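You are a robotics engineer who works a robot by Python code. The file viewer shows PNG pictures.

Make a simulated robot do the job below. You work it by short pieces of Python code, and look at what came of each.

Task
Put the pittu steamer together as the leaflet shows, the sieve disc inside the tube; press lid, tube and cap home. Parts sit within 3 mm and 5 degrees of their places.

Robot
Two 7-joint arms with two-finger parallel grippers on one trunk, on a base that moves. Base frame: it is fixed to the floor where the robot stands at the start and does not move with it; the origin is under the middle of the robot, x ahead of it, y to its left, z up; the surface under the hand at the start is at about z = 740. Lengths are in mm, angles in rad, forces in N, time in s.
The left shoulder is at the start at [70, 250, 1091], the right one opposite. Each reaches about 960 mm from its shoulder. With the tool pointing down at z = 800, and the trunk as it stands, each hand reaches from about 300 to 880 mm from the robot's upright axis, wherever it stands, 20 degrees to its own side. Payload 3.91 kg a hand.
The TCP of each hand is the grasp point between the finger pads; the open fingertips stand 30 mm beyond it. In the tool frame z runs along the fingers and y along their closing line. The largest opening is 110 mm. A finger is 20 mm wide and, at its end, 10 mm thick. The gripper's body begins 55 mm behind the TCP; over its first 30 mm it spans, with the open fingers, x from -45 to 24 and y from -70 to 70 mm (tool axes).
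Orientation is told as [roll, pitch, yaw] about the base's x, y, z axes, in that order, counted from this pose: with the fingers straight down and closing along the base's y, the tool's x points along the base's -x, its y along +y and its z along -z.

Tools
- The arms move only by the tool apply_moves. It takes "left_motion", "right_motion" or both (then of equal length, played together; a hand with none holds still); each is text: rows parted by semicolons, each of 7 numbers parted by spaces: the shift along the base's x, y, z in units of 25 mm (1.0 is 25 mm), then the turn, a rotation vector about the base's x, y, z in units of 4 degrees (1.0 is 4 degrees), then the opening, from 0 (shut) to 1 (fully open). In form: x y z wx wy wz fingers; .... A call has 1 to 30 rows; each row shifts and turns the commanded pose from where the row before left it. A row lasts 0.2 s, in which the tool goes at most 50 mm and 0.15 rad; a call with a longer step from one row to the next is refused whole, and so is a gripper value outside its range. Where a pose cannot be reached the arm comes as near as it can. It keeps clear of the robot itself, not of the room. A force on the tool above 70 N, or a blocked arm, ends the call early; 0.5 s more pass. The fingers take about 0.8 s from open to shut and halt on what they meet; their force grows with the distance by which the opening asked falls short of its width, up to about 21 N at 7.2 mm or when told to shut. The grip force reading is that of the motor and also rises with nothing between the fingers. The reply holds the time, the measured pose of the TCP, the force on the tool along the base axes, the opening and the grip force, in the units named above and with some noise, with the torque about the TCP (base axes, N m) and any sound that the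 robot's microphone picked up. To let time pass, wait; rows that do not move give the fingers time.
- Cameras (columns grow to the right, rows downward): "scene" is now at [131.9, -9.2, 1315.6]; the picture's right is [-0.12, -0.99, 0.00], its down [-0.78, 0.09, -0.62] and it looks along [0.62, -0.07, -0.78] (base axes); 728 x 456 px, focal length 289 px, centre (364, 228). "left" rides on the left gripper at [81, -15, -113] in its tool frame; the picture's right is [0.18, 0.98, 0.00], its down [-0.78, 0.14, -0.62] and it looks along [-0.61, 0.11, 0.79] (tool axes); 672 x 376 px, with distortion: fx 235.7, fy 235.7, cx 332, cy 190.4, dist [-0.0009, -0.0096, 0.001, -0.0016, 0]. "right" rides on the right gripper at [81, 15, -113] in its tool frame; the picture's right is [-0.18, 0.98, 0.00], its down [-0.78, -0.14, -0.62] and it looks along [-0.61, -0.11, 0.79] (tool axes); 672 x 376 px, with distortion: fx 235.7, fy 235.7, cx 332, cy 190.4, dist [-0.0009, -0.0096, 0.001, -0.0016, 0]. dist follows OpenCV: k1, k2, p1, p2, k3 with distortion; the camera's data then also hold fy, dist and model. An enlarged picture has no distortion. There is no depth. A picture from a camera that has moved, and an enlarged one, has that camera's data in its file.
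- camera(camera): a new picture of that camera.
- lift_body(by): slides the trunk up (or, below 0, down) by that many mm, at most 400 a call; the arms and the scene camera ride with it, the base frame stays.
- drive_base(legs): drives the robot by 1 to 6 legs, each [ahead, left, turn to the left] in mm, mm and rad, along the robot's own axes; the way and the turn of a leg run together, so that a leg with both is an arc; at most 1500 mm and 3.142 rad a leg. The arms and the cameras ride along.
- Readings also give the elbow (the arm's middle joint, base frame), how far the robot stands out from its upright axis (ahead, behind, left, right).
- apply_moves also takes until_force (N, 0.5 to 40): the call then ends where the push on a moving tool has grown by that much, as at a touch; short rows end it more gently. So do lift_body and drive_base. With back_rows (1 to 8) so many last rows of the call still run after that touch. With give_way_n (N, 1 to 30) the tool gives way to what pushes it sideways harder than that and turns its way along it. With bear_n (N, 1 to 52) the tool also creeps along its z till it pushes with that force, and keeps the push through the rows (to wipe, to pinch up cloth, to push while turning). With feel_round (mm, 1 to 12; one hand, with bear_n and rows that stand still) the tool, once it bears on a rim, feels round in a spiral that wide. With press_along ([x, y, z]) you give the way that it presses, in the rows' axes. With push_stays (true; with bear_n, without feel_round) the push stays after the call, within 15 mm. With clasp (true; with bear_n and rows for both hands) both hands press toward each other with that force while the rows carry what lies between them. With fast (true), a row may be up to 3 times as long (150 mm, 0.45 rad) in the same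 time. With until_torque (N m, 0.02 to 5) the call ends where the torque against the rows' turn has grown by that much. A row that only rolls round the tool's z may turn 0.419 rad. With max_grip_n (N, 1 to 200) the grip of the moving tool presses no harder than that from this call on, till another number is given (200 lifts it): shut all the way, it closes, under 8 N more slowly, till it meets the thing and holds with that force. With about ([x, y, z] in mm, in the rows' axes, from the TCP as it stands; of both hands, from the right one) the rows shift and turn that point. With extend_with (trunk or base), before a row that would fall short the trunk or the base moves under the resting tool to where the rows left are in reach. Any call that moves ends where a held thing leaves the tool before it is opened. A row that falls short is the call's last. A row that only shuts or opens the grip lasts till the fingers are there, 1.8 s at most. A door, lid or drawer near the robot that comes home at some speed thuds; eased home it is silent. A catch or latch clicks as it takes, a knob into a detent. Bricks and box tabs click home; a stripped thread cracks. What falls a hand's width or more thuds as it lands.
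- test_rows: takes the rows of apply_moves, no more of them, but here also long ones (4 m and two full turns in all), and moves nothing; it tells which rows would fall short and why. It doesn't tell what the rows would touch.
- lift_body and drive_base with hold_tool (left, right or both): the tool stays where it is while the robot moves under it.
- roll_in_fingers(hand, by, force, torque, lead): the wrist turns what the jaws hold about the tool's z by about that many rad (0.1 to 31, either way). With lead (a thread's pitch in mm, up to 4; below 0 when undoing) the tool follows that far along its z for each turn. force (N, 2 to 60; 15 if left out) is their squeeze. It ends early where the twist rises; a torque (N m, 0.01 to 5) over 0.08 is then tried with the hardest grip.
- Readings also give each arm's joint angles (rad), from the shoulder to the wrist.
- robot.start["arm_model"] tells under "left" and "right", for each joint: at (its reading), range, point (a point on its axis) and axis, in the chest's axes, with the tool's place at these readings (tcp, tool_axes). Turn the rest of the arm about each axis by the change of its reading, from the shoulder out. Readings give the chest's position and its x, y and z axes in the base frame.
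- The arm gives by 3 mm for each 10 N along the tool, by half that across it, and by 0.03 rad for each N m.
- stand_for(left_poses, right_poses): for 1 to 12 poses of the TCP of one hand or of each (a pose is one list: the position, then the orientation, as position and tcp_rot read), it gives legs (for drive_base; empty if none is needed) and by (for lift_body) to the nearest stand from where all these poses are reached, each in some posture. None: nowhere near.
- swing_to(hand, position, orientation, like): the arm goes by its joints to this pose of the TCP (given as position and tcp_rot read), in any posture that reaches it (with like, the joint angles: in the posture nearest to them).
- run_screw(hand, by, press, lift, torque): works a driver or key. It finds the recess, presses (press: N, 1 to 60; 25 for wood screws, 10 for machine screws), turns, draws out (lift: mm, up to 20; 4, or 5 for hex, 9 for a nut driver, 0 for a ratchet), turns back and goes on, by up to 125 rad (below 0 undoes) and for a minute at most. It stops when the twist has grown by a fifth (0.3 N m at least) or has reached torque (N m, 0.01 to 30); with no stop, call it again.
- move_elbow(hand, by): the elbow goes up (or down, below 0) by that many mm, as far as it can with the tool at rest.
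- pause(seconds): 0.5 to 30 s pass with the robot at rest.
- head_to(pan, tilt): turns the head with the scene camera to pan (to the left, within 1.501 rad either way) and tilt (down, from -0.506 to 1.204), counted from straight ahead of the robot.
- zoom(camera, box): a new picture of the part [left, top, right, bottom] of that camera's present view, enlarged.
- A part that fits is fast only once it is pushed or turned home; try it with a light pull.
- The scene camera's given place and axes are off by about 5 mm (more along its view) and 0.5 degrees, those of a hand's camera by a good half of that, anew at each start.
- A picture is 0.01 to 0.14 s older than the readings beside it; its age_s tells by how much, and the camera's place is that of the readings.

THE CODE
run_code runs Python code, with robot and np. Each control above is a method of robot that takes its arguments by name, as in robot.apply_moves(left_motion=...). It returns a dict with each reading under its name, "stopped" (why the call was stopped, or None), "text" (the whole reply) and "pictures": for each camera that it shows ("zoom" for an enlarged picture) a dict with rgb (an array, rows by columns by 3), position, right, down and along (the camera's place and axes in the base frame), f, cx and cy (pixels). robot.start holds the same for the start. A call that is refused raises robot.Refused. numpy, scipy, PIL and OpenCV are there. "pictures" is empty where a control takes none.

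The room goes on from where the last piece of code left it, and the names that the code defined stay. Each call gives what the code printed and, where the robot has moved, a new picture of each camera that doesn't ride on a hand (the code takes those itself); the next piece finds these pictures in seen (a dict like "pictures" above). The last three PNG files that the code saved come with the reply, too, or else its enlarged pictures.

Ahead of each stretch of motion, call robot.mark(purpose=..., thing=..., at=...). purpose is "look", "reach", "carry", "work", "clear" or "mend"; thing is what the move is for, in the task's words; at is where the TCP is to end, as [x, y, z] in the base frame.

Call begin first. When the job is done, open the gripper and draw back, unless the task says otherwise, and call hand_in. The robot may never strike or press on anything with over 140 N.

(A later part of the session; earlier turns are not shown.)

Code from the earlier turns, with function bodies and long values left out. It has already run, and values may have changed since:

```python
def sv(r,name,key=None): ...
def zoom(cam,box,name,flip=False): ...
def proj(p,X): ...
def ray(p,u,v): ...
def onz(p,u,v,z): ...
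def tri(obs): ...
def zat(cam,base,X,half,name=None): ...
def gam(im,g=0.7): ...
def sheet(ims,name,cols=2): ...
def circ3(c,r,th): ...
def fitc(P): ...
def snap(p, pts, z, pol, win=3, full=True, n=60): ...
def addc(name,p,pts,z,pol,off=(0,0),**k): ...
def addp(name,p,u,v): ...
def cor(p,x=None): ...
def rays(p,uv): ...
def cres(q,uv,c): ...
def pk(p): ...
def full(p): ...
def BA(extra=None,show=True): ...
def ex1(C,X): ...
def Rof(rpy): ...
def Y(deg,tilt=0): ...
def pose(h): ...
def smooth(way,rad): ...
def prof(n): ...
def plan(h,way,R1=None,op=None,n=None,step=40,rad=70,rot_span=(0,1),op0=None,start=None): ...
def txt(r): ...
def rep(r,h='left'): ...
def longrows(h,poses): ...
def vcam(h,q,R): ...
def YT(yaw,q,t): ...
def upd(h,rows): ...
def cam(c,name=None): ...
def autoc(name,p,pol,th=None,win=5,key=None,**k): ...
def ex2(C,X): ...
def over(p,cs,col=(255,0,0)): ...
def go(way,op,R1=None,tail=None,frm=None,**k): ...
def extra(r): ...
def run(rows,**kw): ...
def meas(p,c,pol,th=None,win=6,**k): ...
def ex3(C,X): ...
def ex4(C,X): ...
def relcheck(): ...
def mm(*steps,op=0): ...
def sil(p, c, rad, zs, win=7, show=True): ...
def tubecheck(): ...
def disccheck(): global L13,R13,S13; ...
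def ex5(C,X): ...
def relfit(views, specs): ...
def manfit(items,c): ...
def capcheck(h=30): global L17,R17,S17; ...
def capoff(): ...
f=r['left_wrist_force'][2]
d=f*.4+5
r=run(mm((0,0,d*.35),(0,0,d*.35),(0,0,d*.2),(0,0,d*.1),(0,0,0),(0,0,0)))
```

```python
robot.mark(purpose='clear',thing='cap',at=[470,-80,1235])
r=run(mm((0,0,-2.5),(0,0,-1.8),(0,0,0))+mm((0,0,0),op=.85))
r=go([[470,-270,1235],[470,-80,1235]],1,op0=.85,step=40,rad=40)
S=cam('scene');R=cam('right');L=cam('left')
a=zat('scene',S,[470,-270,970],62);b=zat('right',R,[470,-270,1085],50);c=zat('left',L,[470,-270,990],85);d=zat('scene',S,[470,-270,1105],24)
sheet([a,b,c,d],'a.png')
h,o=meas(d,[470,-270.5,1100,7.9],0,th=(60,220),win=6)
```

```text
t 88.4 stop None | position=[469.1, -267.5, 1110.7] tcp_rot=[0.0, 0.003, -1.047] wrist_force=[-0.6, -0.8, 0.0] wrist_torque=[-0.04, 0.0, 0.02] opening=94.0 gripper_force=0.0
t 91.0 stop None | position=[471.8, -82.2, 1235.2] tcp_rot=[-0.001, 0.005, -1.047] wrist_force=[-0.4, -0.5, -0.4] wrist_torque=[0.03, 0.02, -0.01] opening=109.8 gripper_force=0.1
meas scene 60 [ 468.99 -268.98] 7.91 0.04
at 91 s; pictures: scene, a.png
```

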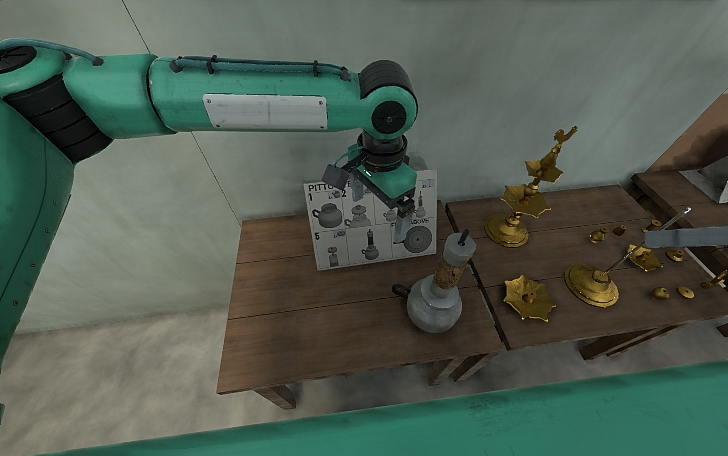

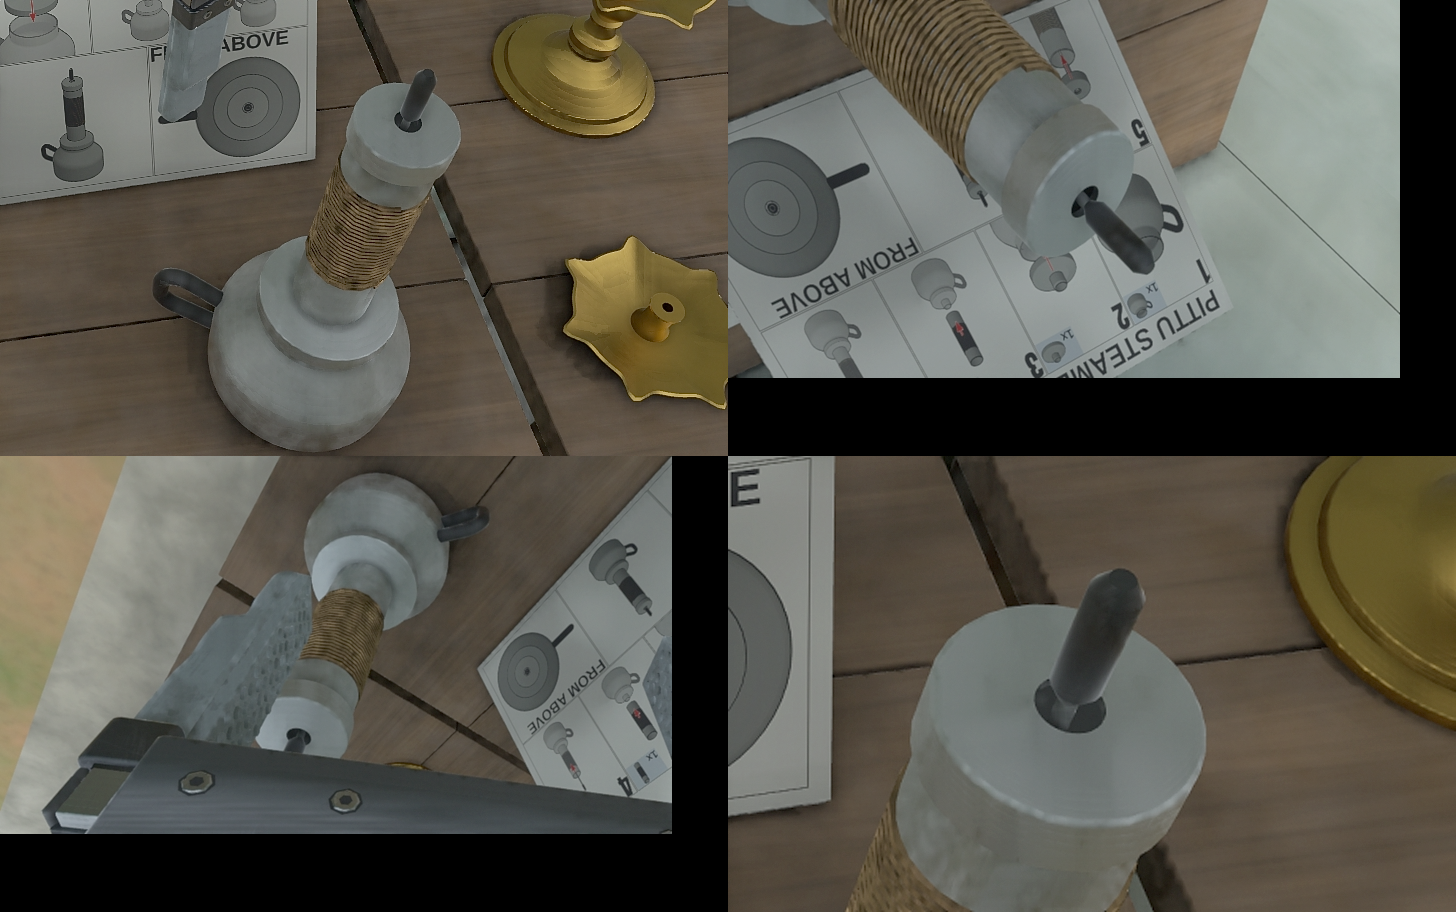

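Request:
hand_in()

```text
Handed in.
```

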